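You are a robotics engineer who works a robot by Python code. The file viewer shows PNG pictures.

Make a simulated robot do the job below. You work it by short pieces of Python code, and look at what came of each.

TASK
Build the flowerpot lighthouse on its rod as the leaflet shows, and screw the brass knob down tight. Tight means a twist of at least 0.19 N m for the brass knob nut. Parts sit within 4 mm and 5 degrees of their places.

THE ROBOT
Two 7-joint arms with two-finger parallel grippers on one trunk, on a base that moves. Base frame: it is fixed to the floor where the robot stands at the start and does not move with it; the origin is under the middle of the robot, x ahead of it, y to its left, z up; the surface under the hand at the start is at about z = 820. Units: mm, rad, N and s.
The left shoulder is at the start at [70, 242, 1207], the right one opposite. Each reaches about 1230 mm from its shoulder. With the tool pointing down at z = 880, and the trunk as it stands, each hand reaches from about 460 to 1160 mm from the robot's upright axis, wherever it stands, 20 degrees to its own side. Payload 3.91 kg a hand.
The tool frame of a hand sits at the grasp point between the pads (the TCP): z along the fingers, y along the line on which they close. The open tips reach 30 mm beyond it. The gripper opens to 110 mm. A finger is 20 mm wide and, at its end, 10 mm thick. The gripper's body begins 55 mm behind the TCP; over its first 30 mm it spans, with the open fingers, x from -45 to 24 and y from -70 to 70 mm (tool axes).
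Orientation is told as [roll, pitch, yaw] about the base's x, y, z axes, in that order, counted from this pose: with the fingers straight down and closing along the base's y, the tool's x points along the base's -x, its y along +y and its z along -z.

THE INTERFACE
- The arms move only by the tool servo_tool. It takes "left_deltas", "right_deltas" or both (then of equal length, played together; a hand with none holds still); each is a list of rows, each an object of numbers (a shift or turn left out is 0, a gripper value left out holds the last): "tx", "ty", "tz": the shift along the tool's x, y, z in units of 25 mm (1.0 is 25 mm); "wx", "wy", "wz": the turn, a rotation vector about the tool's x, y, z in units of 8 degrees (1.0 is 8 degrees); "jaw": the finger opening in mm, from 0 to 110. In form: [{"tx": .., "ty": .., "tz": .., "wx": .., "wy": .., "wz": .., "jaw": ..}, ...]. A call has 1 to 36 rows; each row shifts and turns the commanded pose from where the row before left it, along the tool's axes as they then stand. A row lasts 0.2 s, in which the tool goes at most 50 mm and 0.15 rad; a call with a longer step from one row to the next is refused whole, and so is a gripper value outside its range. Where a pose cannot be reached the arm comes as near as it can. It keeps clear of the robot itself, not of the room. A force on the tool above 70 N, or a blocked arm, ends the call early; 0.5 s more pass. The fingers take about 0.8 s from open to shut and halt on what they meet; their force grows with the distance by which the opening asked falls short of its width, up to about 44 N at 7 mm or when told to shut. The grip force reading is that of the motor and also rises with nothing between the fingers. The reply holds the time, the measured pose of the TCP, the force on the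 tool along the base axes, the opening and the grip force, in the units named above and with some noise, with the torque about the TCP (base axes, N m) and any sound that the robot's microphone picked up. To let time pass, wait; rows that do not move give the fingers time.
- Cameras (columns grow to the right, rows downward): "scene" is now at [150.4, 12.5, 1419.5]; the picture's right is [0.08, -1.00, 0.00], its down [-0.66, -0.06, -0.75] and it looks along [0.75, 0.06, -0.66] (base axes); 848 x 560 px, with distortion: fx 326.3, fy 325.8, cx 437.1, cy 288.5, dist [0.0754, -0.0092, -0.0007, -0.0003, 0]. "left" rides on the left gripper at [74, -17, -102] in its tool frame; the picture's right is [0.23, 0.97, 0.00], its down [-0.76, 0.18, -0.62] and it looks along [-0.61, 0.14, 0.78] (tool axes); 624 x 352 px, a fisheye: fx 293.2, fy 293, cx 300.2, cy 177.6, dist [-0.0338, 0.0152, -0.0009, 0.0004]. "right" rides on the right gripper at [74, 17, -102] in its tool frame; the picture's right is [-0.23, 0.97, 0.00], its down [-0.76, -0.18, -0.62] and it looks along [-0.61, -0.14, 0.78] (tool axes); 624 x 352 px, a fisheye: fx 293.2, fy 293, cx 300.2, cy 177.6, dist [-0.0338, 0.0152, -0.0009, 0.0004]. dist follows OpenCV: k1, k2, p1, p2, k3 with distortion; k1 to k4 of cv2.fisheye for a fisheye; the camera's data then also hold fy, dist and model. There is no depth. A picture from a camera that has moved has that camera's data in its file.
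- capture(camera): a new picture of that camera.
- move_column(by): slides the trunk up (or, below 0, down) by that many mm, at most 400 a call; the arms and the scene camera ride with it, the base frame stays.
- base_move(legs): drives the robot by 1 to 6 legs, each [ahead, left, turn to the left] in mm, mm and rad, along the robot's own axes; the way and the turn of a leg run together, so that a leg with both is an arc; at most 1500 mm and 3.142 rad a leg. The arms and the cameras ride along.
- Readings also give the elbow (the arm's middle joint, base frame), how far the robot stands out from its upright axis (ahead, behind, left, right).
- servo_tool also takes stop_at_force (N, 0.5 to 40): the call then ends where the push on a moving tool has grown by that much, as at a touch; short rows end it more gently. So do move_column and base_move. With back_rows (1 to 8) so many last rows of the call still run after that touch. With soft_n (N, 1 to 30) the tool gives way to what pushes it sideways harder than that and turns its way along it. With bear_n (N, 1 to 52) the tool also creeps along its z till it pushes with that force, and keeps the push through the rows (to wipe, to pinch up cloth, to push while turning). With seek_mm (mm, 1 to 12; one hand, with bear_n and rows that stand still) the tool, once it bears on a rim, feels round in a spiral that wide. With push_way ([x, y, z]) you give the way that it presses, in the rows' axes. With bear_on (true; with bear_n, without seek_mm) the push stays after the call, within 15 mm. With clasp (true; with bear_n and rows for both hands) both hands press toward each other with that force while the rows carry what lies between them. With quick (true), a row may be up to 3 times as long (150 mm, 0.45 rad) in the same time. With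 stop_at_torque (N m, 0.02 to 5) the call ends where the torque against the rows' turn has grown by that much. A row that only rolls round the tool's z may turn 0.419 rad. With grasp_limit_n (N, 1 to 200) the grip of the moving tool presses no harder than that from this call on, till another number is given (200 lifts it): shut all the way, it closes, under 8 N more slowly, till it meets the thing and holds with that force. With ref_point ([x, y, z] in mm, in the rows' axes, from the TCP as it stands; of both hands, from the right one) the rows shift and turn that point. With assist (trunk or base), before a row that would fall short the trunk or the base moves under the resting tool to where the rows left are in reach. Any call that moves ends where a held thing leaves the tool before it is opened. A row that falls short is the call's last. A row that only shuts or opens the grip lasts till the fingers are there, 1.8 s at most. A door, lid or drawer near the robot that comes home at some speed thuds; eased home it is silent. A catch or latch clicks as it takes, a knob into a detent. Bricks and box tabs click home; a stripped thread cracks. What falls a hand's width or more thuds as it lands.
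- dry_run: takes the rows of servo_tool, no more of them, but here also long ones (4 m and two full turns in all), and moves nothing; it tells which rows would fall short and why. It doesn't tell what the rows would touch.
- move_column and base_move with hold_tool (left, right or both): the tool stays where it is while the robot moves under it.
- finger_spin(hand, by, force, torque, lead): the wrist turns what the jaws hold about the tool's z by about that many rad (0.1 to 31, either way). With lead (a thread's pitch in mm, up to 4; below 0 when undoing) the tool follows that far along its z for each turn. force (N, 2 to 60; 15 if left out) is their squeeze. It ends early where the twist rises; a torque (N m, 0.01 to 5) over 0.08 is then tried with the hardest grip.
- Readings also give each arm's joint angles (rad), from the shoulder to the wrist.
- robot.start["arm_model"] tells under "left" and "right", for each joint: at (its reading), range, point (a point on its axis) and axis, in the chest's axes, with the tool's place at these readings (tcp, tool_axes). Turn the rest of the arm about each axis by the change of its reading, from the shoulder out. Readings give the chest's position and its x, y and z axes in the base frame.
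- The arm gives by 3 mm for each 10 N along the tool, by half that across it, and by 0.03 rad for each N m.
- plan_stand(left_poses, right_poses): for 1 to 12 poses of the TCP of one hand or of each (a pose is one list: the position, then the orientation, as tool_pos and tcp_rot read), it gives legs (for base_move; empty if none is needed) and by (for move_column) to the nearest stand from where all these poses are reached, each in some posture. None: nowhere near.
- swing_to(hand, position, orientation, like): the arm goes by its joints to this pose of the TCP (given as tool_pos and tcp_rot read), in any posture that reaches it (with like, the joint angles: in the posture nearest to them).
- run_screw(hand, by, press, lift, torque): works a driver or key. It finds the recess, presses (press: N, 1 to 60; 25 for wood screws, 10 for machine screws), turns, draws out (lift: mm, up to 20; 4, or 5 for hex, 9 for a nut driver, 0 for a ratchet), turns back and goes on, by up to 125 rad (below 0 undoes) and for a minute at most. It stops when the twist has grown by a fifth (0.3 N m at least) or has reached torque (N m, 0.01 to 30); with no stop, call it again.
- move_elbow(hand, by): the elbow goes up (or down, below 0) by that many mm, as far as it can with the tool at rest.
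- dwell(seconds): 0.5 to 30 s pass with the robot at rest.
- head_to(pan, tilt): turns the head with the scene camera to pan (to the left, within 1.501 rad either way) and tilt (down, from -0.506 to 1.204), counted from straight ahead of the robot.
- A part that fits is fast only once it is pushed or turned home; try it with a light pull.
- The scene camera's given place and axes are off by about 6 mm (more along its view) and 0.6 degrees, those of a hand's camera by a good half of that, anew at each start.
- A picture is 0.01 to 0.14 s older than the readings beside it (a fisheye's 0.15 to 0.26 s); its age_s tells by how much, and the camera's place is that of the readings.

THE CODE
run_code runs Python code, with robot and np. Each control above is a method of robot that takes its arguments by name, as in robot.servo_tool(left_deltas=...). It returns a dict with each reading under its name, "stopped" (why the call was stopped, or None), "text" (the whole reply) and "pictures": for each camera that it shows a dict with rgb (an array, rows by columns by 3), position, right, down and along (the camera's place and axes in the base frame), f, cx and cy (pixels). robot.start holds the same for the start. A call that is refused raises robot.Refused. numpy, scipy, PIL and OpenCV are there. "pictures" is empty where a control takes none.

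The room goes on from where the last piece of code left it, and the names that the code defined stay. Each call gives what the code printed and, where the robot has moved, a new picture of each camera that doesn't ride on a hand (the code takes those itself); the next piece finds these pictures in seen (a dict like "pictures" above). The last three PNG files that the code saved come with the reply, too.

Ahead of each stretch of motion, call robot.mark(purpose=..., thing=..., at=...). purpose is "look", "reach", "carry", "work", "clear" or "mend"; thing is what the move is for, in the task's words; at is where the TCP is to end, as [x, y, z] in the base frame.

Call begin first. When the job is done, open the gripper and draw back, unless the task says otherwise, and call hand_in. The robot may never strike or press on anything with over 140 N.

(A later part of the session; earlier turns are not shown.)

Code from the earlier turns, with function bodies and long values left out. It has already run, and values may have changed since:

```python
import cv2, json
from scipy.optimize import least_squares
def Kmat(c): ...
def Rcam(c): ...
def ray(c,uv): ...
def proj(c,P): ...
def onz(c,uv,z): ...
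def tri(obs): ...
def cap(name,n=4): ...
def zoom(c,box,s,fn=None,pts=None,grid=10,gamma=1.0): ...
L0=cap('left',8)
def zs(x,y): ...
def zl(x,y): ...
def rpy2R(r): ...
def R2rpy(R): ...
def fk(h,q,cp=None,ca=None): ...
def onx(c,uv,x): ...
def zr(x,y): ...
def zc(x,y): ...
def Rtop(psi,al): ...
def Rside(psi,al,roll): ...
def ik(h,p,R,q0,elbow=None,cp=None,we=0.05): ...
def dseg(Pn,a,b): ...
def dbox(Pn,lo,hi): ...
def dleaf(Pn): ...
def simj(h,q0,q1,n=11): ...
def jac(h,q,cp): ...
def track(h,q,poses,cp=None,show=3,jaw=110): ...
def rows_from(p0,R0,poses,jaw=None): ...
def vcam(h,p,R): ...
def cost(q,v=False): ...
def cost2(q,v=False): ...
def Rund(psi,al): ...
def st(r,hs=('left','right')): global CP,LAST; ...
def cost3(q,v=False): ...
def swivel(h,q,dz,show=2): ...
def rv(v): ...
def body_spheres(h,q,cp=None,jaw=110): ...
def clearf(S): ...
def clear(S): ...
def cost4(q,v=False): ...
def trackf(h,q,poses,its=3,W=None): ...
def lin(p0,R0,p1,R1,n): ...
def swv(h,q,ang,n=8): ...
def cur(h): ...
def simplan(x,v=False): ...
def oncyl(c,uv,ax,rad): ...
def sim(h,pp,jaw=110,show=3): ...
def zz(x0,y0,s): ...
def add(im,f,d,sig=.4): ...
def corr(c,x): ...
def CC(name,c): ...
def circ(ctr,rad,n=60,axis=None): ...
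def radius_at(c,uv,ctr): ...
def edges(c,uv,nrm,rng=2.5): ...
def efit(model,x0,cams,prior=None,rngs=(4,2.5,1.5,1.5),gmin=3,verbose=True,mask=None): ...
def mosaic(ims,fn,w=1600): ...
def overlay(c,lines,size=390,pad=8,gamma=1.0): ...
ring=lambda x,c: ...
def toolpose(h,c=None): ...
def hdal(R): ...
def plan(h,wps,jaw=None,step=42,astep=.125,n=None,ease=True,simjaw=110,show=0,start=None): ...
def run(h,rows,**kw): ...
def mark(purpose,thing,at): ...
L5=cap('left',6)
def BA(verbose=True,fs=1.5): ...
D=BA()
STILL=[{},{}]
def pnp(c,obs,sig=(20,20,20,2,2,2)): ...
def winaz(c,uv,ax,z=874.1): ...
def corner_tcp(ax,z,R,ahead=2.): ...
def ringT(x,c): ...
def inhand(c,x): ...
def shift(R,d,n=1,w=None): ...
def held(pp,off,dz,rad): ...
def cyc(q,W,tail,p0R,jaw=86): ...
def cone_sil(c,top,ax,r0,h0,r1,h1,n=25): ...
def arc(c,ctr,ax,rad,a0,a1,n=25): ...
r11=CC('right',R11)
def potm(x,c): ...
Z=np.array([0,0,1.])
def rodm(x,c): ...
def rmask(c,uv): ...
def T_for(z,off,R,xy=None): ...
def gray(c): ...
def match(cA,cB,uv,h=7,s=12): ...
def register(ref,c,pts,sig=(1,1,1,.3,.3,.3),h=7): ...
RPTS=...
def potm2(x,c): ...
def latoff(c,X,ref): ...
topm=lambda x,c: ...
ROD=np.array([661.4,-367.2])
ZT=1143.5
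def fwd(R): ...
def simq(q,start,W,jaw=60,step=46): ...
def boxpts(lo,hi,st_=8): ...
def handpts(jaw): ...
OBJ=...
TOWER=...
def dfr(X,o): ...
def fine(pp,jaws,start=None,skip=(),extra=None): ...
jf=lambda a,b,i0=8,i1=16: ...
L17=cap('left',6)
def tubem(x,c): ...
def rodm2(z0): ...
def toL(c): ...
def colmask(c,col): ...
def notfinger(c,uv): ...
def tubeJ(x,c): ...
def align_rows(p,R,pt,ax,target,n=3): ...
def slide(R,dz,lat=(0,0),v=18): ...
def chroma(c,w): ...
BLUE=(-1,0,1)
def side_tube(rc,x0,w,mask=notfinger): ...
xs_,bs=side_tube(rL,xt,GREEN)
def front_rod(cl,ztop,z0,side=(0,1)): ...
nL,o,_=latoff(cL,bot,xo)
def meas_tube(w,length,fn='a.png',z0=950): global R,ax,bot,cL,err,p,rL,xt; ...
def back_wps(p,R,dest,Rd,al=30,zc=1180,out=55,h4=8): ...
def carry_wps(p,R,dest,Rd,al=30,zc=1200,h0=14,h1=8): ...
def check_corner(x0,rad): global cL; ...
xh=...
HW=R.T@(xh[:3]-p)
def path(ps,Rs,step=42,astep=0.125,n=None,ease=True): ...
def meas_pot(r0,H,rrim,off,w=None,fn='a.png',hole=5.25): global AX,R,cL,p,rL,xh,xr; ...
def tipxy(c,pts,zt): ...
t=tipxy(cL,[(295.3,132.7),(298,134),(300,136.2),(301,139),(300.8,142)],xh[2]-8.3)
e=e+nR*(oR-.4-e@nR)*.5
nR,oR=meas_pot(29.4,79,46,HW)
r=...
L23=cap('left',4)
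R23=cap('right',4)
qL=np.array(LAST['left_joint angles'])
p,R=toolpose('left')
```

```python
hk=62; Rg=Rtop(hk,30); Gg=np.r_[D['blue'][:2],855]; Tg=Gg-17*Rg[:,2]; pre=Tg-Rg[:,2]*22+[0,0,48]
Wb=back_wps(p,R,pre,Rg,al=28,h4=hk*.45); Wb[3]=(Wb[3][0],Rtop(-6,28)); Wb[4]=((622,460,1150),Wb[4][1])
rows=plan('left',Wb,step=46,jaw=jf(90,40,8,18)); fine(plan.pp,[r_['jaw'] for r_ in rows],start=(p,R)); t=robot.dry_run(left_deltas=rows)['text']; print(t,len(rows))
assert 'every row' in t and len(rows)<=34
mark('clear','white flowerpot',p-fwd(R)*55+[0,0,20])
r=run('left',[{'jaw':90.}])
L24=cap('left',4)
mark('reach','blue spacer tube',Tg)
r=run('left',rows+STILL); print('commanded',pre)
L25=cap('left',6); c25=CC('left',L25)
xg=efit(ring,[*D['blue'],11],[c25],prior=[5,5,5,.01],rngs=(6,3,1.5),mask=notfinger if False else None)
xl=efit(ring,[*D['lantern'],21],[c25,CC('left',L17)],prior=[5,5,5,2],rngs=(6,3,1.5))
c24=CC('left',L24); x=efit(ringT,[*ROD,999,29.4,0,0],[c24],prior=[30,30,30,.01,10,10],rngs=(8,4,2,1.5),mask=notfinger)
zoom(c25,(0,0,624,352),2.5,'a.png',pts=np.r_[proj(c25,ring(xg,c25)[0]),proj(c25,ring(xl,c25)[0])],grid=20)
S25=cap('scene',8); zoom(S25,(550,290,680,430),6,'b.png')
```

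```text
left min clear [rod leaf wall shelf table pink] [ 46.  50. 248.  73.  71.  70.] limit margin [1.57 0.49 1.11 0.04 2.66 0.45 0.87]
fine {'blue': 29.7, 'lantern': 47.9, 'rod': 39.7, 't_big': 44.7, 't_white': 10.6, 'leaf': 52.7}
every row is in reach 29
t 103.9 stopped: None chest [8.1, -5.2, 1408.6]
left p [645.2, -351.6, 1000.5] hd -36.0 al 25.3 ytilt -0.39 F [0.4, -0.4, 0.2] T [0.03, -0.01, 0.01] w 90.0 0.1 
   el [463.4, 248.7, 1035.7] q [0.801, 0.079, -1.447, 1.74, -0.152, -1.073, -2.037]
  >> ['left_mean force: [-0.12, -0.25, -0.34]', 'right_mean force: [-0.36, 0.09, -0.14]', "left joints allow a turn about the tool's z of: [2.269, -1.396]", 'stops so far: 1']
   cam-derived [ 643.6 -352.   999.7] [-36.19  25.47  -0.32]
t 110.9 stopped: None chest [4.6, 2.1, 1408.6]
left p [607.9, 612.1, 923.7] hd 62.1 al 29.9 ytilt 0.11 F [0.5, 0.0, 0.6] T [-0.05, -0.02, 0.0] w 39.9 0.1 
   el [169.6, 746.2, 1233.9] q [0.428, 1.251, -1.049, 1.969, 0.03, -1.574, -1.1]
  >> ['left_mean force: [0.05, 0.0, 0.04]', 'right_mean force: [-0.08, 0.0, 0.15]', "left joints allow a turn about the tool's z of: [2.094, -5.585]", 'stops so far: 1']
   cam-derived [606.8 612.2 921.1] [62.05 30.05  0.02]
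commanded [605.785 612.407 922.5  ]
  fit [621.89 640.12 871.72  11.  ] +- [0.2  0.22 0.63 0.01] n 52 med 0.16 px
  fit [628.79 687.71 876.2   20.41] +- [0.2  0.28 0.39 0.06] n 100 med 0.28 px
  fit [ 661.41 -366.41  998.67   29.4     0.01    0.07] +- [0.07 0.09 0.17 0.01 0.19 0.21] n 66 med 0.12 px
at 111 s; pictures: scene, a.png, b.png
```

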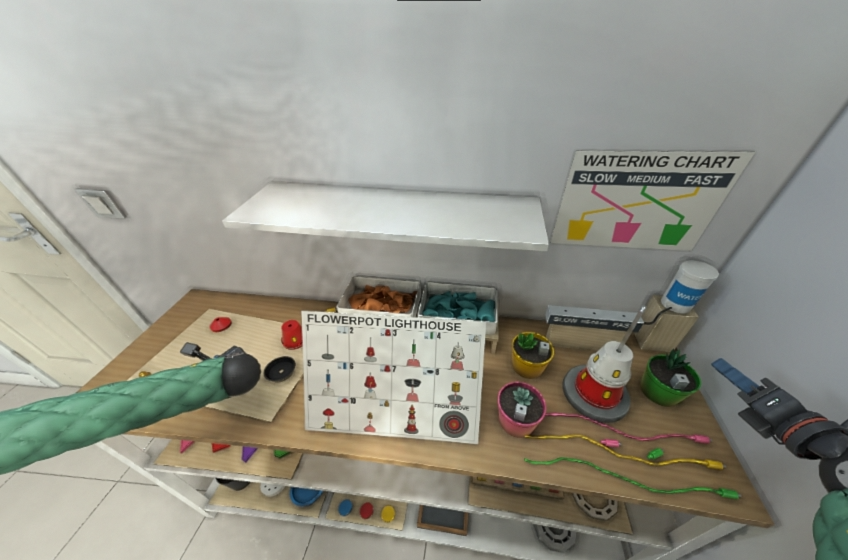

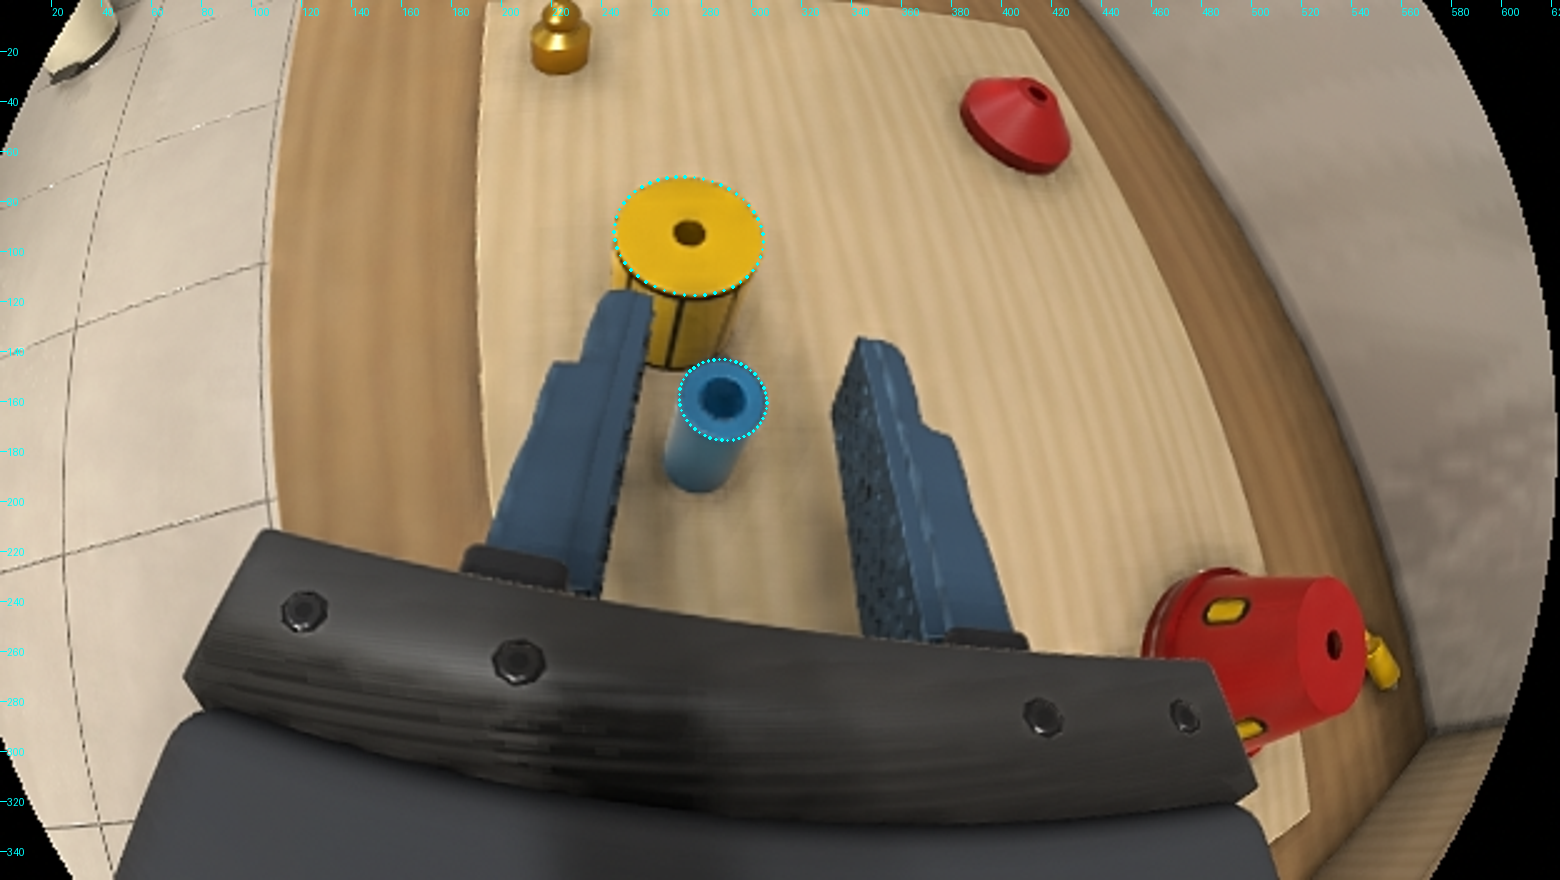

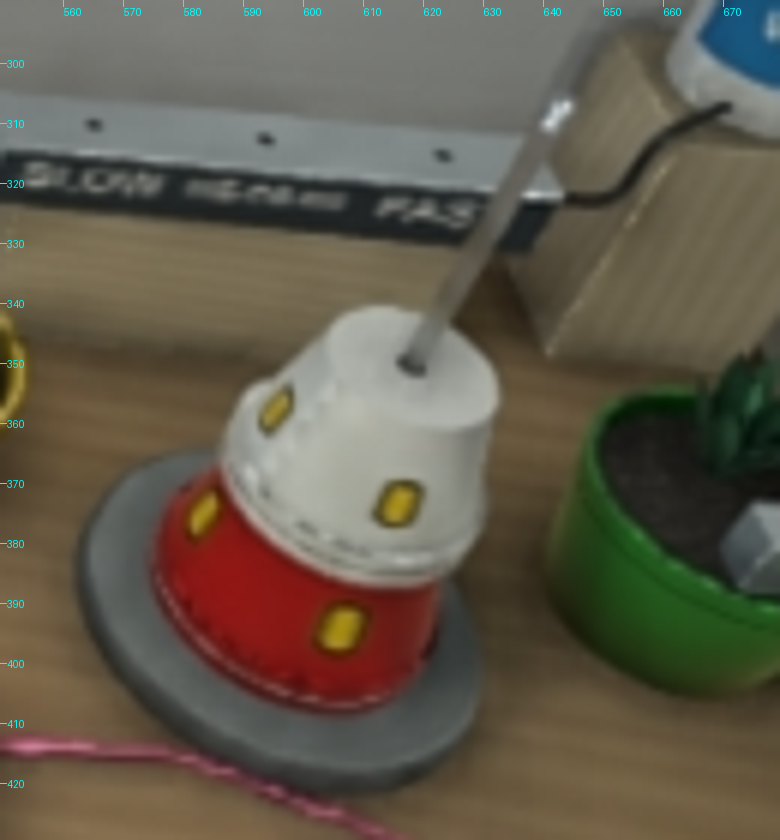

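```python
Gg=np.r_[xg[:2],855.]; Tg=Gg-17*Rg[:,2]
rows=plan('left',[(Tg-Rg[:,2]*8+[0,0,12],Rg),(Tg,Rg)],step=22,ease=2,simjaw=40); fine(plan.pp,40)
mark('reach','blue spacer tube',Tg)
r=run('left',rows+[{}])
r=run('left',[{'jaw':0.}],grasp_limit_n=30)
L26=cap('left',6); c26=CC('left',L26); p,R=toolpose('left',L26)
xg=efit(ring,[*Gg[:2],871.7,11],[c26],prior=[5,5,3,.01],rngs=(6,3,1.5)); HT=R.T@(xg[:3]-p); print('in tool',HT)
zoom(c26,(220,80,400,260),4,'a.png',pts=proj(c26,ring(xg,c26)[0]))
assert 19<r['left_gripper_width']<23
Rr=Rtop(-33,30); dest=T_for(ZT+47+20,HT,Rr); HTb=HT-47*R[2]
W=carry_wps(p,R,dest,Rr,zc=1185,h0=42,h1=18); W[1]=((622,590,1090),W[1][1]); rows=plan('left',W,step=47,astep=.135,ease=(3,5),simjaw=22)
ex=np.concatenate([(circ([0,0,-h],11,12))@R+HT for h in (0,25,47)]); OBJ['blue']=None
fine(plan.pp,22,start=(p,R),extra=ex); t=robot.dry_run(left_deltas=rows)['text']; print(t,len(rows),plan.Q[:,1].max())
```

```text
left min clear [rod leaf wall shelf table pink] [777.  59. 891. 232.  14. 511.] limit margin [1.56 1.32 1.49 0.56 2.84 0.44 1.91]
fine {'blue': 7.8, 'lantern': 12.4, 'saucer': 17.8, 'board': 16.3}
t 112.3 stopped: None chest [4.8, 2.3, 1408.7]
left p [616.6, 627.9, 867.0] hd 62.1 al 29.9 ytilt 0.11 F [-1.4, -1.2, 0.9] T [0.0, 0.01, 0.01] w 39.9 0.1 
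   el [174.3, 734.4, 1206.1] q [0.403, 1.192, -1.068, 1.85, -0.021, -1.503, -1.073]
  >> ["left joints allow a turn about the tool's z of: [2.094, -5.585]", 'stops so far: 1']
   cam-derived [616.6 625.8 864.4] [61.99 29.95 -0.  ]
t 113.4 stopped: None chest [4.7, 2.2, 1408.7]
left p [616.0, 628.0, 866.2] hd 62.2 al 30.2 ytilt -0.09 F [-1.0, 0.5, -0.3] T [-0.03, 0.02, -0.02] w 20.8 27.9 
   el [176.0, 735.1, 1205.2] q [0.403, 1.194, -1.068, 1.85, -0.014, -1.501, -1.075]
  >> ['left_mean force: [-0.3, 0.27, 0.06]', 'right_mean force: [-0.21, 0.07, 0.02]', "left joints allow a turn about the tool's z of: [2.094, -5.585]", 'stops so far: 1']
   cam-derived [617.  626.9 864.2] [62.06 30.25 -0.19]
  fit [625.25 641.17 870.04  11.  ] +- [0.17 0.21 0.53 0.01] n 52 med 0.30 px
in tool [13.364  0.598 11.237]
left min clear [rod leaf wall shelf table pink] [ 28.  41. 274.  67.  25. 215.] limit margin [1.56 0.39 1.27 0.07 2.42 0.46 0.76]
fine {'lantern': 11.6, 'saucer': 22.0, 'rod': 20.9, 'board': 3.4, 'leaf': 50.0}
every row is in reach 31 1.4894529365274494
at 113 s; pictures: scene, a.png
```

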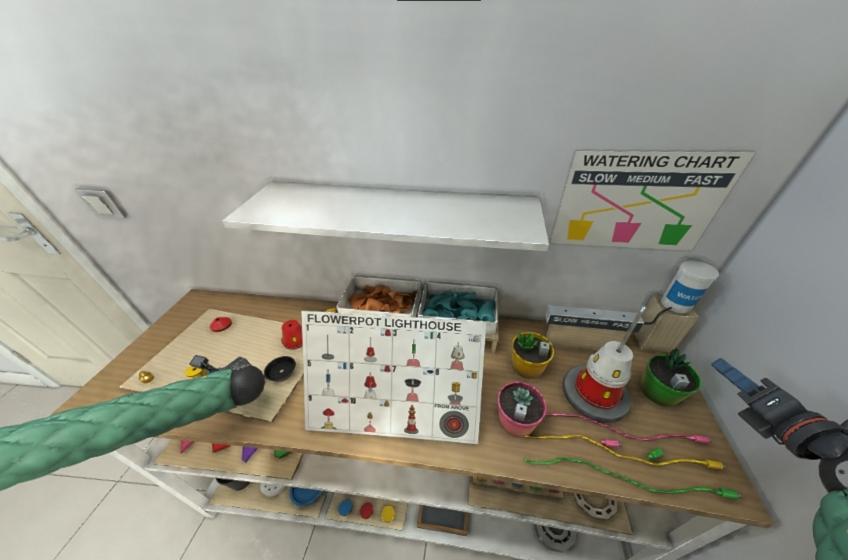

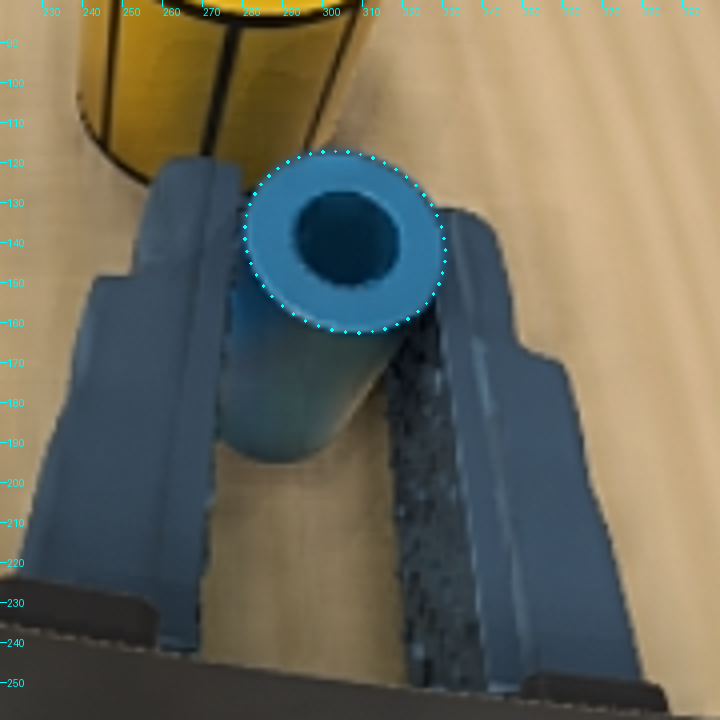

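```python
assert 'every row' in t
mark('carry','blue spacer tube',T_for(999+47,HT,Rr))
r=run('left',rows+STILL+[{}]); print('commanded',dest)
def fingermask_geo(p,R,jaw,m=2):
    def f(c,uv):
        M=np.zeros(c['rgb'].shape[:2],np.uint8); F=handpts(jaw)
        for s in (1,-1):
            X=F[F[:,1]*s>0]; 
            for part in (X[X[:,2]>=0],X[X[:,2]<=0]): cv2.fillConvexPoly(M,cv2.convexHull(proj(c,part@R.T+p).round().astype(np.int32)),1)
        M=cv2.dilate(M,np.ones((2*m+1,2*m+1),np.uint8)); u=np.clip(uv.round().astype(int),0,[M.shape[1]-1,M.shape[0]-1]); return M[u[:,1],u[:,0]]==0
    return f
def meas_tube(w,length,rad=11,fn='a.png',z0=1005,jaw=22):
    global xs_,bs,p,R,cL,rL,err,b0,nR,nL
    Lc=cap('left',8); cL=CC('left',Lc); rL=toL(register(r11,CC('right',cap('right',10)),RPTS)); p,R=toolpose('left',Lc)
    top=p+R@HT; b0=p+R@HTb
    xs_,bs=side_tube(rL,[*top,rad-.6,length,0,0],w,mask=fingermask_geo(p,R,jaw))
    zt=min(1128,b0[2]-4); m=lambda x,c: cone_sil(c,np.r_[x[:2],zt],Z,x[2],0,x[2],zt-z0,60)
    xo=efit(m,[*ROD,3.8],[rL],prior=[1.5,1.5,.2],rngs=(3,1.5),gmin=1.5,mask=rmask); nR,oR,_=latoff(rL,bs,xo)
    # bottom of the held part and the rod in the left picture
    bm=lambda x,c:[arc(c,np.r_[x[:2],b0[2]],Z,rad,-60,85)]+cone_sil(c,np.r_[x[:2],b0[2]+14],Z,rad,0,rad,13,12)[:1]
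    xb_=efit(bm,b0[:2],[cL],prior=[1.5,1.5],rngs=(2.5,1.5),mask=fingermask_geo(p,R,jaw,1))
    zf=min(1120,b0[2]-22); xf,mf=front_rod(cL,zf,max(z0,zf-70),side=(0,)); nL,oL,_=latoff(cL,xb_,xf)
    err=np.linalg.solve(np.array([nR,nL]),[oR,oL]); print('side %.2f front %.2f'%(oR,oL),'part-rod',err,'| by pose',b0[:2]-ROD,'z',b0[2]-ZT,'seen',bs[2]-ZT)
    uv=proj(rL,bs).astype(int)
    mosaic([zoom(cL,(230,80,370,250),5,pts=np.concatenate([proj(cL,l) for l in [circ(top,rad,30)]+mf(xf,cL)+bm(xb_,cL)])),zoom(rL,(uv[0]-65,uv[1]-40,uv[0]+45,uv[1]+35),8,pts=np.concatenate([proj(rL,l) for l in tubeJ(xs_,rL)+m(xo,rL)]))],fn)
meas_tube(BLUE,47)
```

```text
t 121.3 stopped: None chest [7.7, -4.6, 1409.5]
left p [643.2, -357.0, 1203.3] hd -33.0 al 29.9 ytilt -0.20 F [-0.3, -0.2, 0.4] T [0.01, -0.01, 0.01] w 20.8 27.8 
   el [535.2, 207.4, 1137.3] q [1.019, 0.002, -1.316, 1.89, 0.159, -1.417, -2.115]
  >> ['left_mean force: [0.23, -0.19, -0.15]', 'right_mean force: [0.05, -0.09, -0.03]', "left joints allow a turn about the tool's z of: [2.269, -1.222]", 'stops so far: 1']
   cam-derived [ 642.3 -357.4 1201.4] [-33.2   30.03  -0.25]
commanded [ 647.96  -357.758 1204.545]
reg n 9 pnp [-0.88 -0.24 -0.84  0.08 -0.06  0.01] rms 0.07
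  fit [ 657.01 -364.19 1209.62   10.14   46.32    0.65   -1.24] +- [2.49 2.8  0.83 0.15 0.69 1.14 1.11] n 44 med 0.11 px
side: bottom lateral 4.89 top lateral 5.27 bottom z 1163.3 n [-0.733  0.68 ]
  fit [ 661.37 -367.09    3.71] +- [1.02 1.1  0.06] n 64 med 0.17 px
  fit [ 655.47 -366.51] +- [0.05 0.1 ] n 32 med 0.12 px
  fit [ 662.39 -366.3 ] +- [1.57 1.7 ] n 13 med 0.13 px
side 4.79 front -4.95 part-rod [-6.814 -0.299] | by pose [-5.558  0.256] z 16.883749456031182 seen 19.81923703773873
at 121 s; pictures: scene, a.png
```

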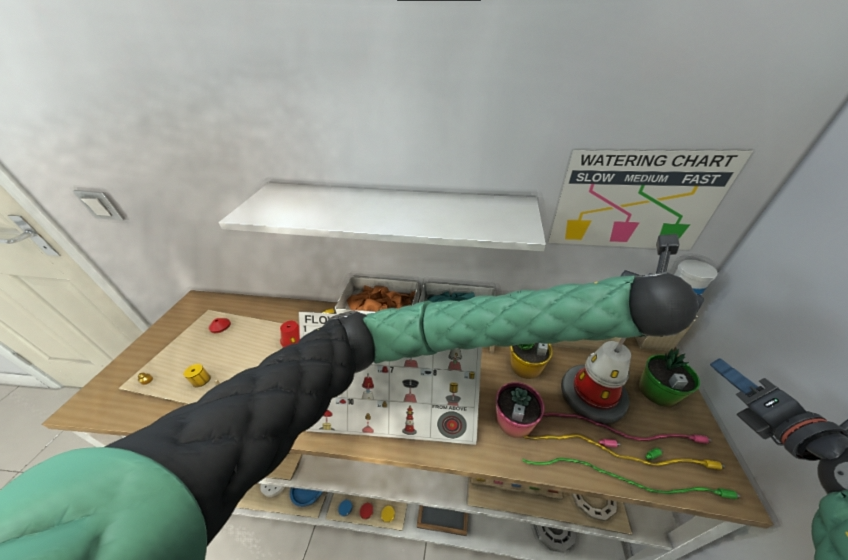

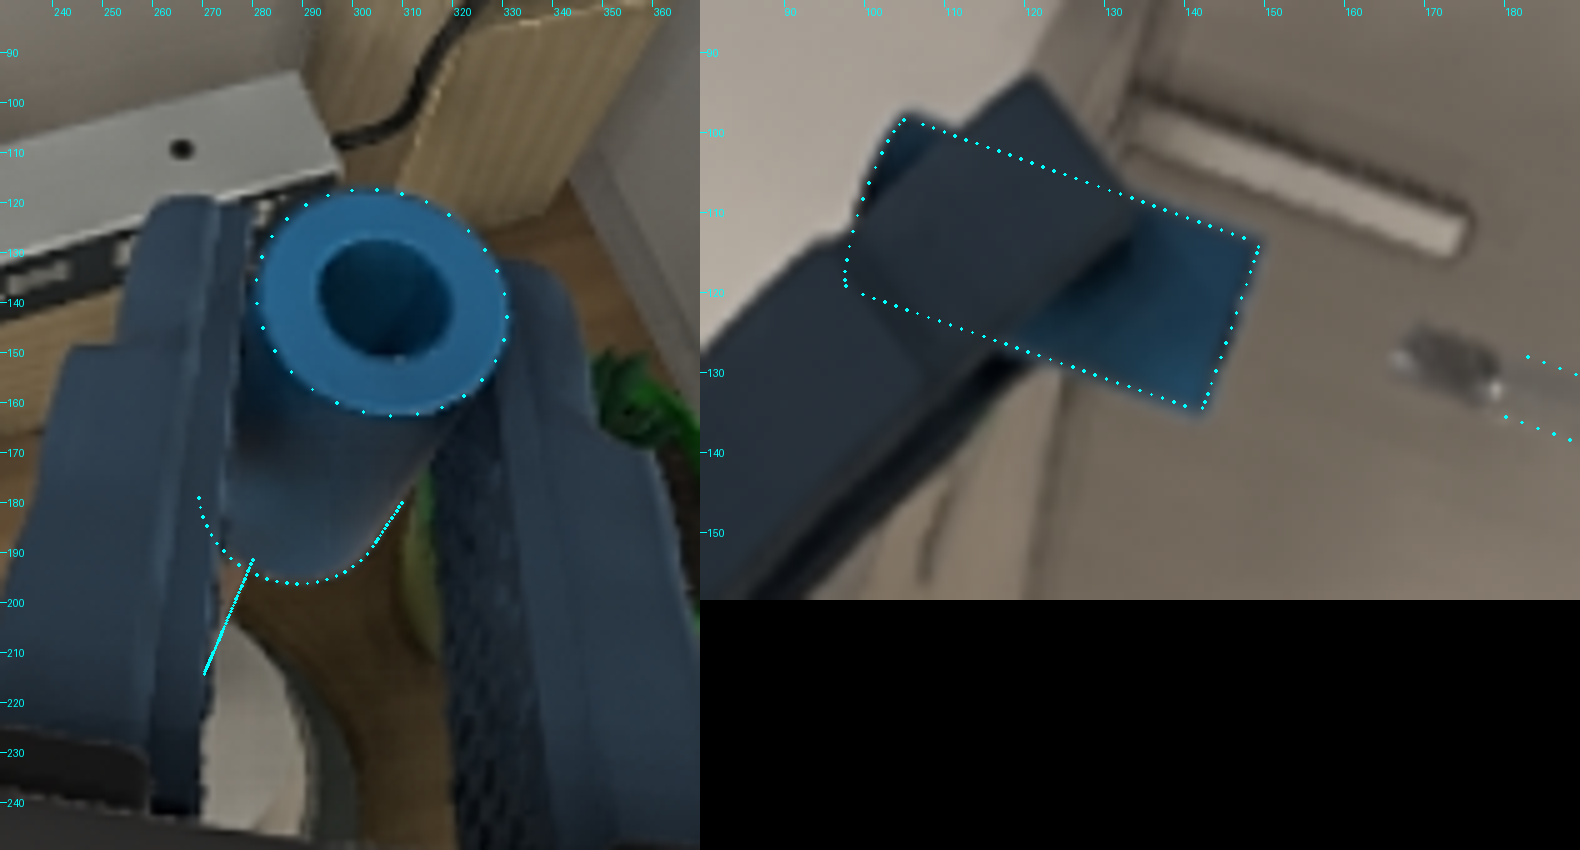

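```python
r=run('left',shift(R,[6.2,0.1,-14],w=[2,3,2,1])+STILL,stop_at_force=3)
meas_tube(BLUE,46.4)
```

```text
t 122.7 stopped: None chest [7.6, -4.8, 1409.1]
left p [648.9, -358.4, 1188.7] hd -33.0 al 29.8 ytilt -0.20 F [0.3, 1.3, 0.3] T [0.02, -0.02, -0.02] w 20.8 28.1 
   el [530.2, 211.4, 1128.2] q [1.005, 0.005, -1.319, 1.873, 0.147, -1.393, -2.121]
  >> ['left_mean force: [-0.29, 0.26, -0.01]', 'right_mean force: [0.01, -0.04, 0.14]', "left joints allow a turn about the tool's z of: [2.269, -1.396]", 'stops so far: 1']
   cam-derived [ 647.8 -358.3 1186.9] [-33.19  30.05  -0.18]
reg n 9 pnp [-1.23 -0.14 -0.71  0.07 -0.06  0.  ] rms 0.07
  fit [ 661.54 -365.82 1195.07   10.07   46.17    0.03   -0.28] +- [1.7  1.83 0.42 0.12 0.41 0.98 0.97] n 44 med 0.09 px
side: bottom lateral 0.68 top lateral 0.84 bottom z 1148.9 n [-0.733  0.68 ]
  fit [ 661.3  -367.1     3.79] +- [1.02 1.1  0.06] n 63 med 0.15 px
  fit [ 661.1  -367.81] +- [0.05 0.09] n 32 med 0.13 px
  fit [ 661.81 -366.88] +- [1.28 1.59] n 37 med 0.21 px
side 0.55 front -1.15 part-rod [-1.153 -0.442] | by pose [-0.108 -0.662] z 2.377506096645675 seen 5.394392691885969
at 123 s; pictures: scene, a.png
```

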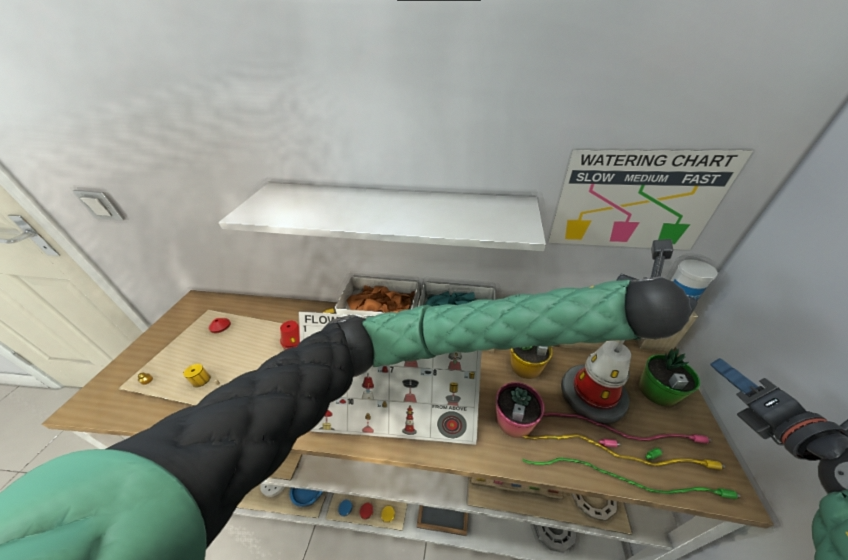

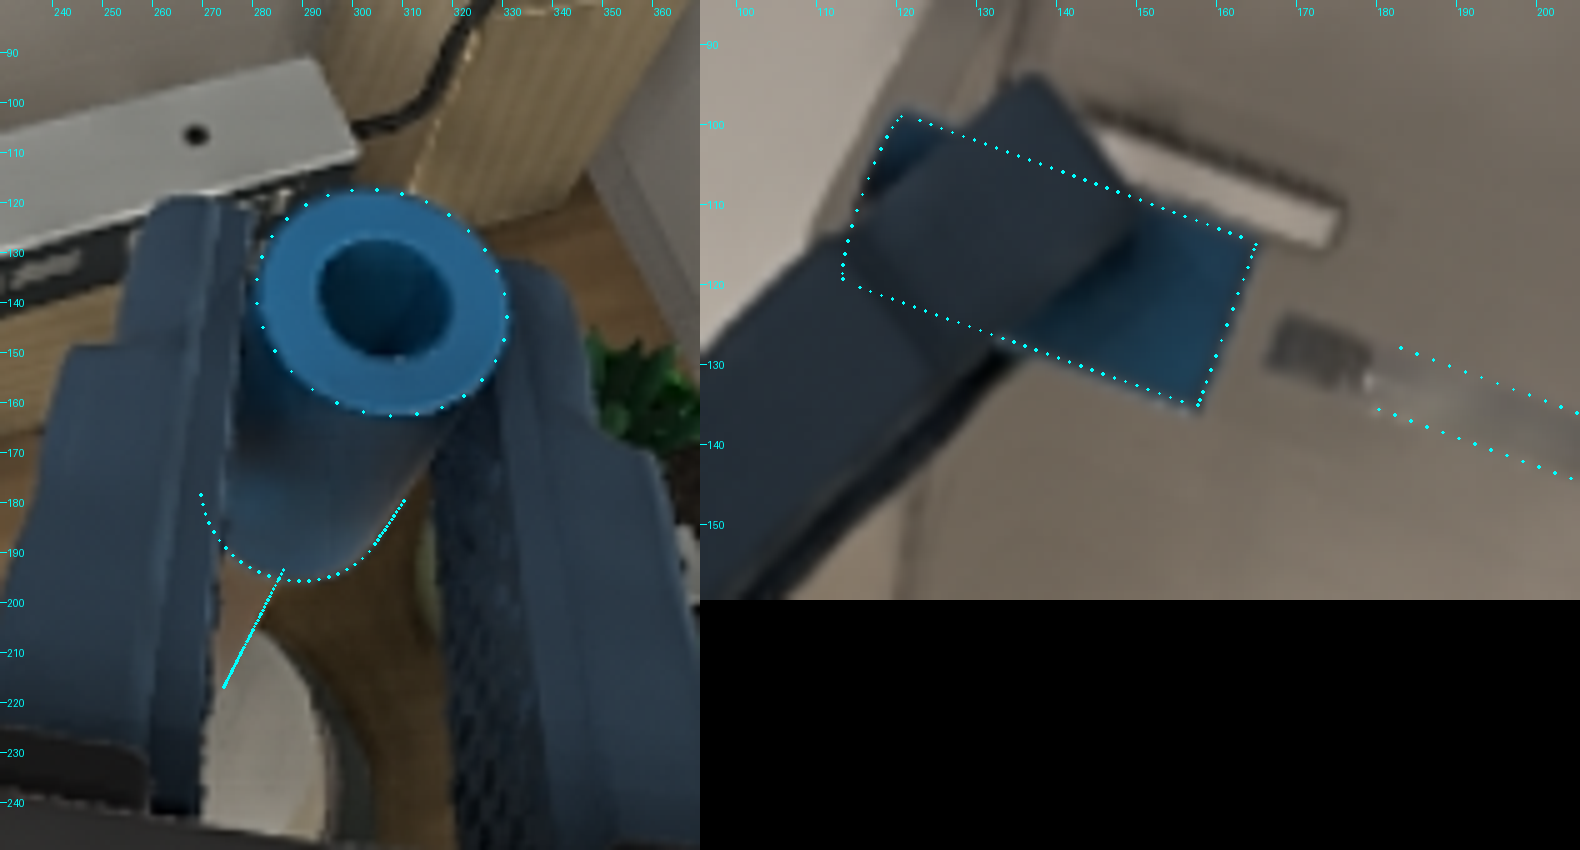

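```python
r=run('left',shift(R,[.8,.45,-2.5],1)+shift(R,[0,0,-6],3)+shift(R,[0,0,-12],3),stop_at_force=3)
if not r['stopped']:
    p,R=toolpose('left'); b=p+R@HTb; print(b)
    r=run('left',slide(R,b[2]-1005,(-.3,.2),v=22))
    if not r['stopped']: r=run('left',shift(R,[0,0,-18],9),stop_at_force=2.5)
p,R=toolpose('left'); print('bottom',p+R@HTb)
L27=cap('left',4); zoom(L27,(160,0,460,260),2.5,'a.png')
```

```text
t 124.4 stopped: None chest [7.6, -4.6, 1409.1]
left p [649.2, -358.0, 1167.2] hd -33.2 al 29.9 ytilt -0.17 F [-0.2, 0.0, -0.3] T [0.0, -0.01, -0.01] w 20.8 27.9 
   el [528.8, 216.5, 1117.6] q [0.988, 0.014, -1.34, 1.861, 0.126, -1.367, -2.108]
  >> ["left joints allow a turn about the tool's z of: [2.269, -1.396]", 'stops so far: 1']
   cam-derived [ 649.1 -357.7 1166.8] [-33.31  30.05  -0.25]
[ 662.695 -367.287 1125.754]
t 126.4 stopped: None chest [8.0, -4.5, 1409.0]
left p [649.9, -358.4, 1049.2] hd -33.2 al 29.9 ytilt -0.17 F [-0.5, 0.8, 0.9] T [0.0, -0.01, 0.0] w 20.8 27.7 
   el [494.0, 228.7, 1072.7] q [0.885, 0.044, -1.433, 1.766, -0.009, -1.22, -2.044]
  >> ["left joints allow a turn about the tool's z of: [2.269, -1.396]", 'stops so far: 1']
   cam-derived [ 650.3 -359.3 1047.8] [-33.17  29.94  -0.22]
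t 127.9 stopped: stopped in row 5 (left hand): the force on the tool changed by as much as was asked; the commanded pose now lies on the row's line, as far along as the tool got chest [8.2, -4.8, 1409.0]
left p [649.6, -358.1, 1041.8] hd -33.0 al 30.1 ytilt -0.20 F [0.2, 1.1, -0.6] T [0.02, -0.02, -0.04] w 20.8 27.9 
   el [492.1, 233.5, 1068.7] q [0.88, 0.045, -1.438, 1.761, -0.016, -1.213, -2.04]
  >> ["left joints allow a turn about the tool's z of: [2.269, -1.396]", 'stops so far: 1']
   cam-derived [ 650.2 -358.8 1040.3] [-33.27  30.03  -0.14]
bottom [ 663.719 -368.43   999.211]
at 128 s; pictures: scene, a.png
```

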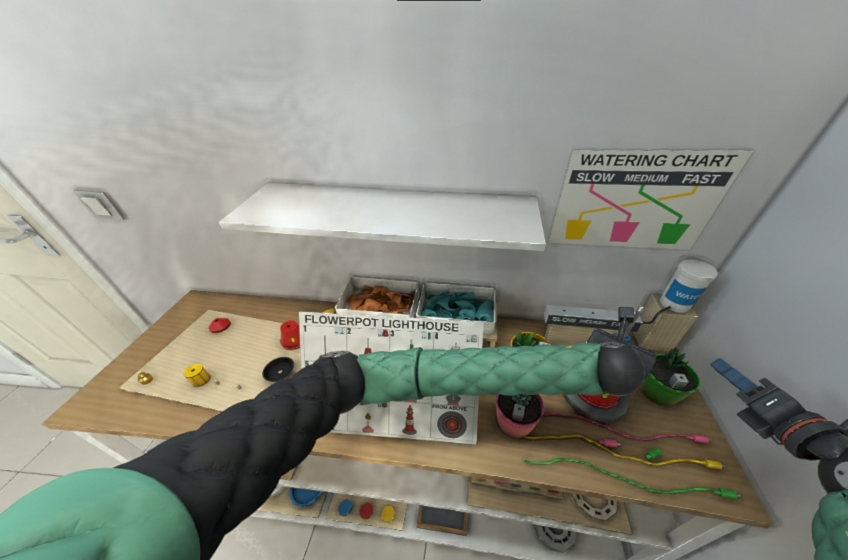

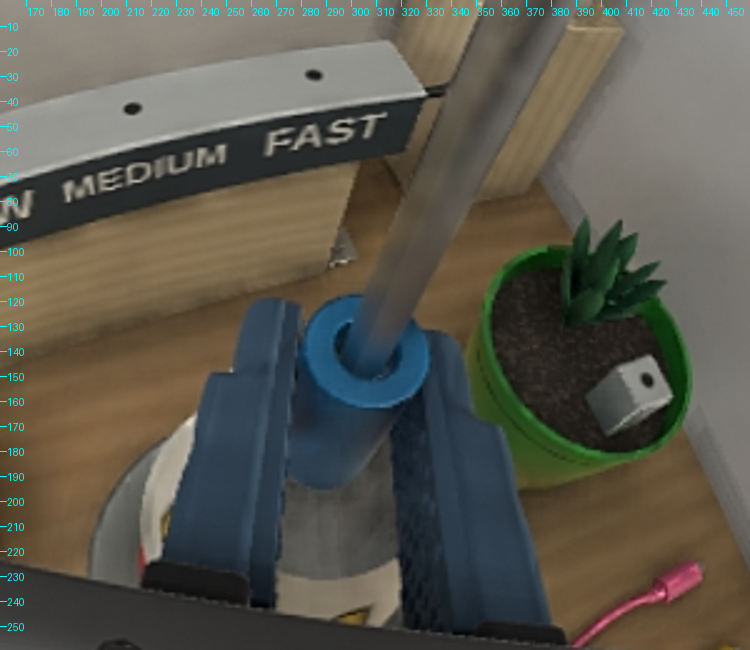

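```python
TOWER['t_blue']=(*ROD,999,11,1046,11); p,R=toolpose('left')
OBJ['small']=(*D['small'][:2],823,40,889,24)
hk=6; Rg=Rtop(hk,25); Tg=corner_tcp(D['small'],872,Rg); pre=Tg-Rg[:,2]*25+[0,0,42]
Wb=back_wps(p,R,pre,Rg,al=28,h4=6); Wb[4]=((640,430,1150),Wb[4][1]); Wb.insert(5,((700,488,1020),Rtop(6,26)))
rows=plan('left',Wb,step=46,jaw=jf(50,80,12,20),show=5); fine(plan.pp,[r_['jaw'] for r_ in rows],start=(p,R)); t=robot.dry_run(left_deltas=rows)['text']; print(t,len(rows))
fine(lin(pre,Rg,Tg,Rg,3),80,start=(pre,Rg))
q=simq(plan.Q[-1],(pre,Rg),[(Tg,Rg)]); Rr=Rtop(hk-36,25)
Wc=carry_wps(Tg,Rg,T_for(1230,HW,Rr),Rr,al=25,zc=1196,h0=10,h1=8); Wc[1]=((680,490,1085),Wc[1][1]); simq(q,(Tg,Rg),Wc)
```

```text
0 [ 640. -355. 1043.] [ 487.  225. 1066.] [ 0.87  0.05 -1.44  1.78 -0.02 -1.23 -2.04] [ 44.  46. 239. 168. 150. 113.]
5 [ 597. -207. 1138.] [ 488.  357. 1090.] [ 0.91  0.3  -1.37  2.18  0.05 -1.37 -2.06] [109.  57. 384. 122. 174. 187.]
10 [ 630.   12. 1183.] [ 417.  562. 1156.] [ 0.91  0.72 -1.21  2.39  0.21 -1.29 -2.06] [298.  75. 603.  71. 240. 235.]
15 [ 636.  240. 1178.] [ 257.  715. 1249.] [ 0.8   1.16 -1.08  2.46  0.2  -1.17 -1.89] [523.  69. 832.  82. 330. 352.]
20 [ 650.  453. 1126.] [ 133.  769. 1353.] [ 0.65  1.47 -1.07  2.31  0.06 -0.93 -1.61] [724.  29. 893. 113. 278. 507.]
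25 [731. 496. 957.] [ 183.  739. 1250.] [ 0.54  1.26 -1.12  1.93 -0.27 -0.73 -1.45] [762.  41. 887. 144. 109. 505.]
26 [736. 496. 946.] [ 187.  735. 1242.] [ 0.54  1.25 -1.12  1.91 -0.28 -0.72 -1.44] [762.  47. 886. 151.  99. 504.]
left min clear [rod leaf wall shelf table pink] [ 44.  25. 239.  71.  99. 113.] limit margin [1.69 0.45 1.12 0.05 2.58 0.64 0.92]
fine {'small': 41.3, 'rod': 19.0, 't_white': 18.5, 't_blue': 12.0, 'leaf': 31.7}
every row is in reach 27
fine {'small': 11.9, 'saucer': 26.4, 'board': 48.5, 'leaf': 57.4}
4 rows; elbow [ 203.  718. 1207.] [ 0.52  1.17 -1.13  1.79 -0.34 -0.68 -1.41] [764.  46. 883. 158.  46. 505.] right 428 lim [1.67 1.33 1.44 0.62 2.52 1.29 1.56] q2max 1.24 q6min 0.68
28 rows; elbow [ 545.  195. 1154.] [ 1.06 -0.   -1.34  1.91  0.09 -1.45 -2.04] [ 61.  30. 260.  52.  58. 231.] right 111 lim [1.68 0.4  1.23 0.06 2.51 0.53 0.85] q2max 1.47 q6min 0.68
at 128 s; pictures: scene
```

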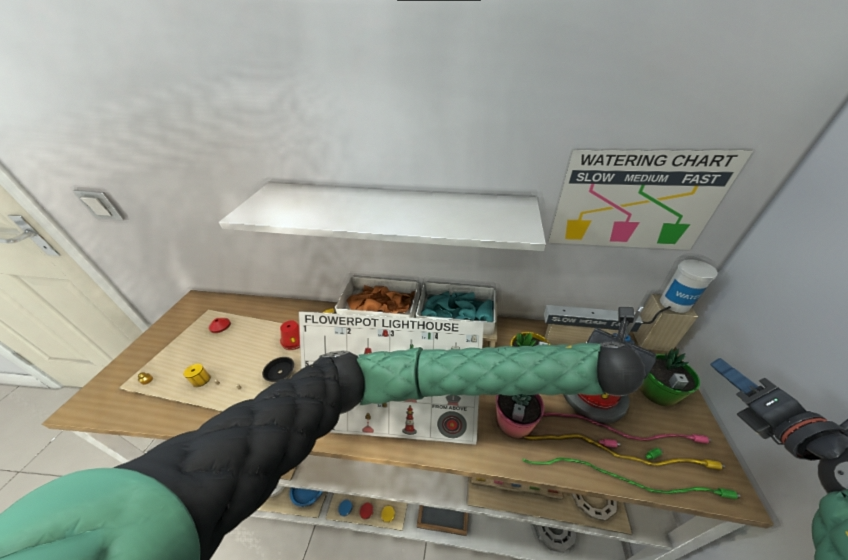

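```python
Wb=back_wps(p,R,pre,Rg,al=28,h4=6); Wb[4]=((638,440,1168),Wb[4][1]); Wb.insert(5,((690,515,1040),Rtop(6,26)))
rows=plan('left',Wb,step=46,jaw=jf(50,80,12,20)); fine(plan.pp,[r_['jaw'] for r_ in rows],start=(p,R)); t=robot.dry_run(left_deltas=rows)['text']; print(t,len(rows))
assert 'every row' in t and len(rows)<=34
mark('clear','blue spacer tube',p-fwd(R)*55+[0,0,20])
r=run('left',[{'jaw':50.}],grasp_limit_n=200)
mark('reach','small red flowerpot',Tg)
r=run('left',rows+STILL); print('commanded',pre)
L28=cap('left',6); c28=CC('left',L28)
xw=efit(ring,[*D['small'],23.5],[c28],prior=[5,5,.3,2],rngs=(6,3,1.5)); efit(ring,[*D['small'],23.5],[c28,CC('left',L5),CC('left',L0),c25],prior=[5,5,5,2],rngs=(4,3,1.5),mask=notfinger)
zoom(c28,(0,0,624,352),2.5,'a.png',pts=proj(c28,ring(xw,c28)[0]),grid=20)
```

```text
left min clear [rod leaf wall shelf table pink] [ 44.  45. 239.  71.  99. 113.] limit margin [1.7  0.45 1.12 0.05 2.58 0.64 0.92]
fine {'small': 41.3, 'rod': 19.0, 't_white': 18.5, 't_blue': 12.0, 'leaf': 52.6}
every row is in reach 28
t 128.4 stopped: None chest [8.3, -4.8, 1409.0]
left p [649.7, -358.3, 1042.1] hd -33.1 al 30.1 ytilt -0.20 F [0.5, 0.9, 0.1] T [0.01, -0.03, -0.04] w 49.7 0.1 
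   el [490.9, 232.8, 1067.1] q [0.881, 0.045, -1.438, 1.761, -0.014, -1.213, -2.04]
  >> ['left_mean force: [0.02, 0.55, 0.11]', 'right_mean force: [-0.05, -0.07, -0.09]', "left joints allow a turn about the tool's z of: [2.269, -1.396]", 'stops so far: 1']
   cam-derived [ 650.4 -359.  1040.5] [-33.27  30.11  -0.16]
t 135.2 stopped: None chest [5.6, 2.3, 1407.6]
left p [734.2, 497.4, 946.9] hd 6.0 al 24.7 ytilt 0.02 F [-0.4, 1.4, -0.3] T [-0.01, 0.01, 0.0] w 80.1 0.1 
   el [191.4, 746.0, 1242.1] q [0.557, 1.246, -1.143, 1.913, -0.286, -0.735, -1.431]
  >> ['left_mean force: [0.13, -0.12, -0.05]', 'right_mean force: [-0.09, 0.4, 0.0]', "left joints allow a turn about the tool's z of: [1.745, -5.934]", 'stops so far: 1']
   cam-derived [733.7 496.9 945.2] [ 5.87 24.82  0.07]
commanded [736.415 495.867 946.307]
  fit [781.1  497.14 889.04  23.31] +- [0.2  0.07 0.3  0.06] n 50 med 0.14 px
  fit [780.02 499.88 888.36  23.33] +- [0.1  0.1  0.12 0.06] n 182 med 0.57 px
at 135 s; pictures: scene, a.png
```

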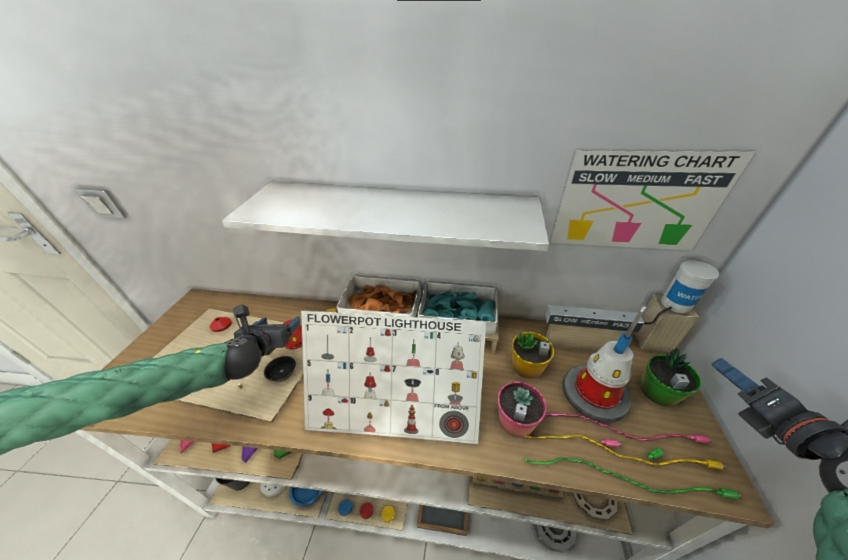

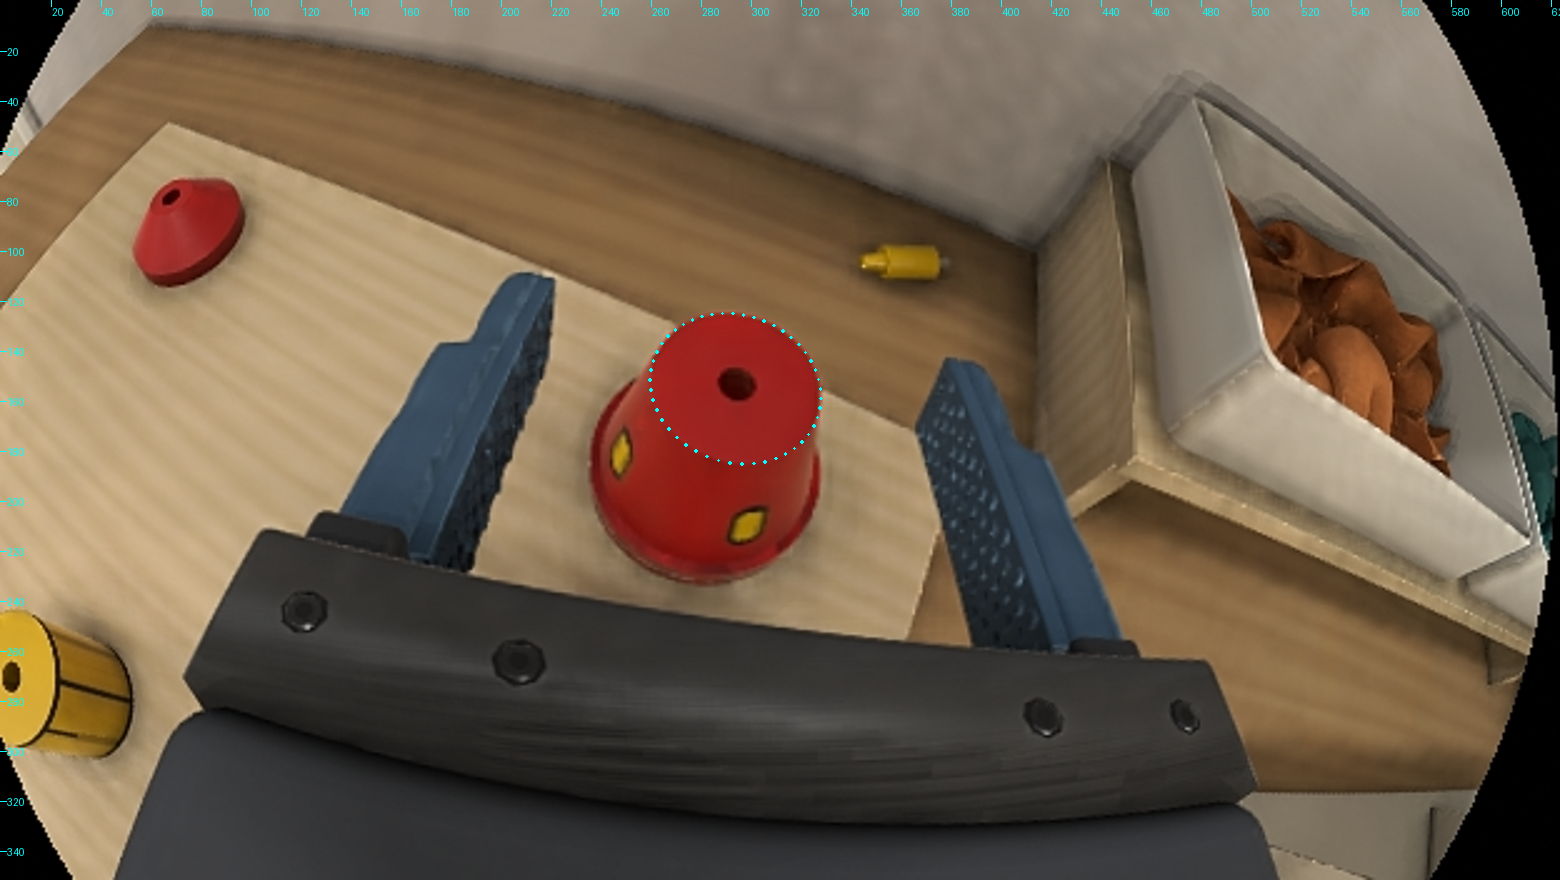

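```python
Tg=corner_tcp([781,497.8],872,Rg)
rows=plan('left',[(Tg,Rg)],step=18,ease=2,simjaw=80)
mark('reach','small red flowerpot',Tg)
r=run('left',rows+STILL)
x,o=check_corner(xw,23.3)
if abs(o[0]+2)<1.8 and abs(o[1])<2.5:
    r=run('left',[{'jaw':0.}])
    L29=cap('left',4); c29=CC('left',L29)
    xh=efit(ringT,[*x[:3],23.3,0,0],[c29],prior=[30,30,30,.01,10,10],rngs=(8,4,2,1.5),mask=notfinger); inhand(L29,xh)
    zoom(c29,(160,0,460,260),3,'a.png',pts=proj(c29,ringT(xh,c29)[0]))
```

```text
left min clear [rod leaf wall shelf table pink] [766.  46. 890. 157.  47. 507.] limit margin [1.7  1.33 1.42 0.61 2.52 1.28 1.57]
t 136.9 stopped: None chest [5.8, 2.2, 1407.6]
left p [763.0, 497.1, 896.9] hd 5.8 al 24.6 ytilt 0.12 F [-0.6, 0.5, 0.5] T [0.01, 0.01, -0.03] w 80.1 0.2 
   el [212.1, 726.7, 1202.8] q [0.543, 1.155, -1.141, 1.785, -0.344, -0.688, -1.41]
  >> ['left_mean force: [0.14, -0.13, -0.11]', 'right_mean force: [0.33, -0.28, 0.27]', "left joints allow a turn about the tool's z of: [2.269, -5.585]", 'stops so far: 1']
   cam-derived [763.2 495.5 896.4] [ 5.98 24.64  0.08]
  fit [781.82 498.27 890.35  23.3 ] +- [0.09 0.04 0.14 0.01] n 52 med 0.07 px
axis from corner: fwd -4.3 right -0.8 up 15.6
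at 137 s; pictures: scene
```

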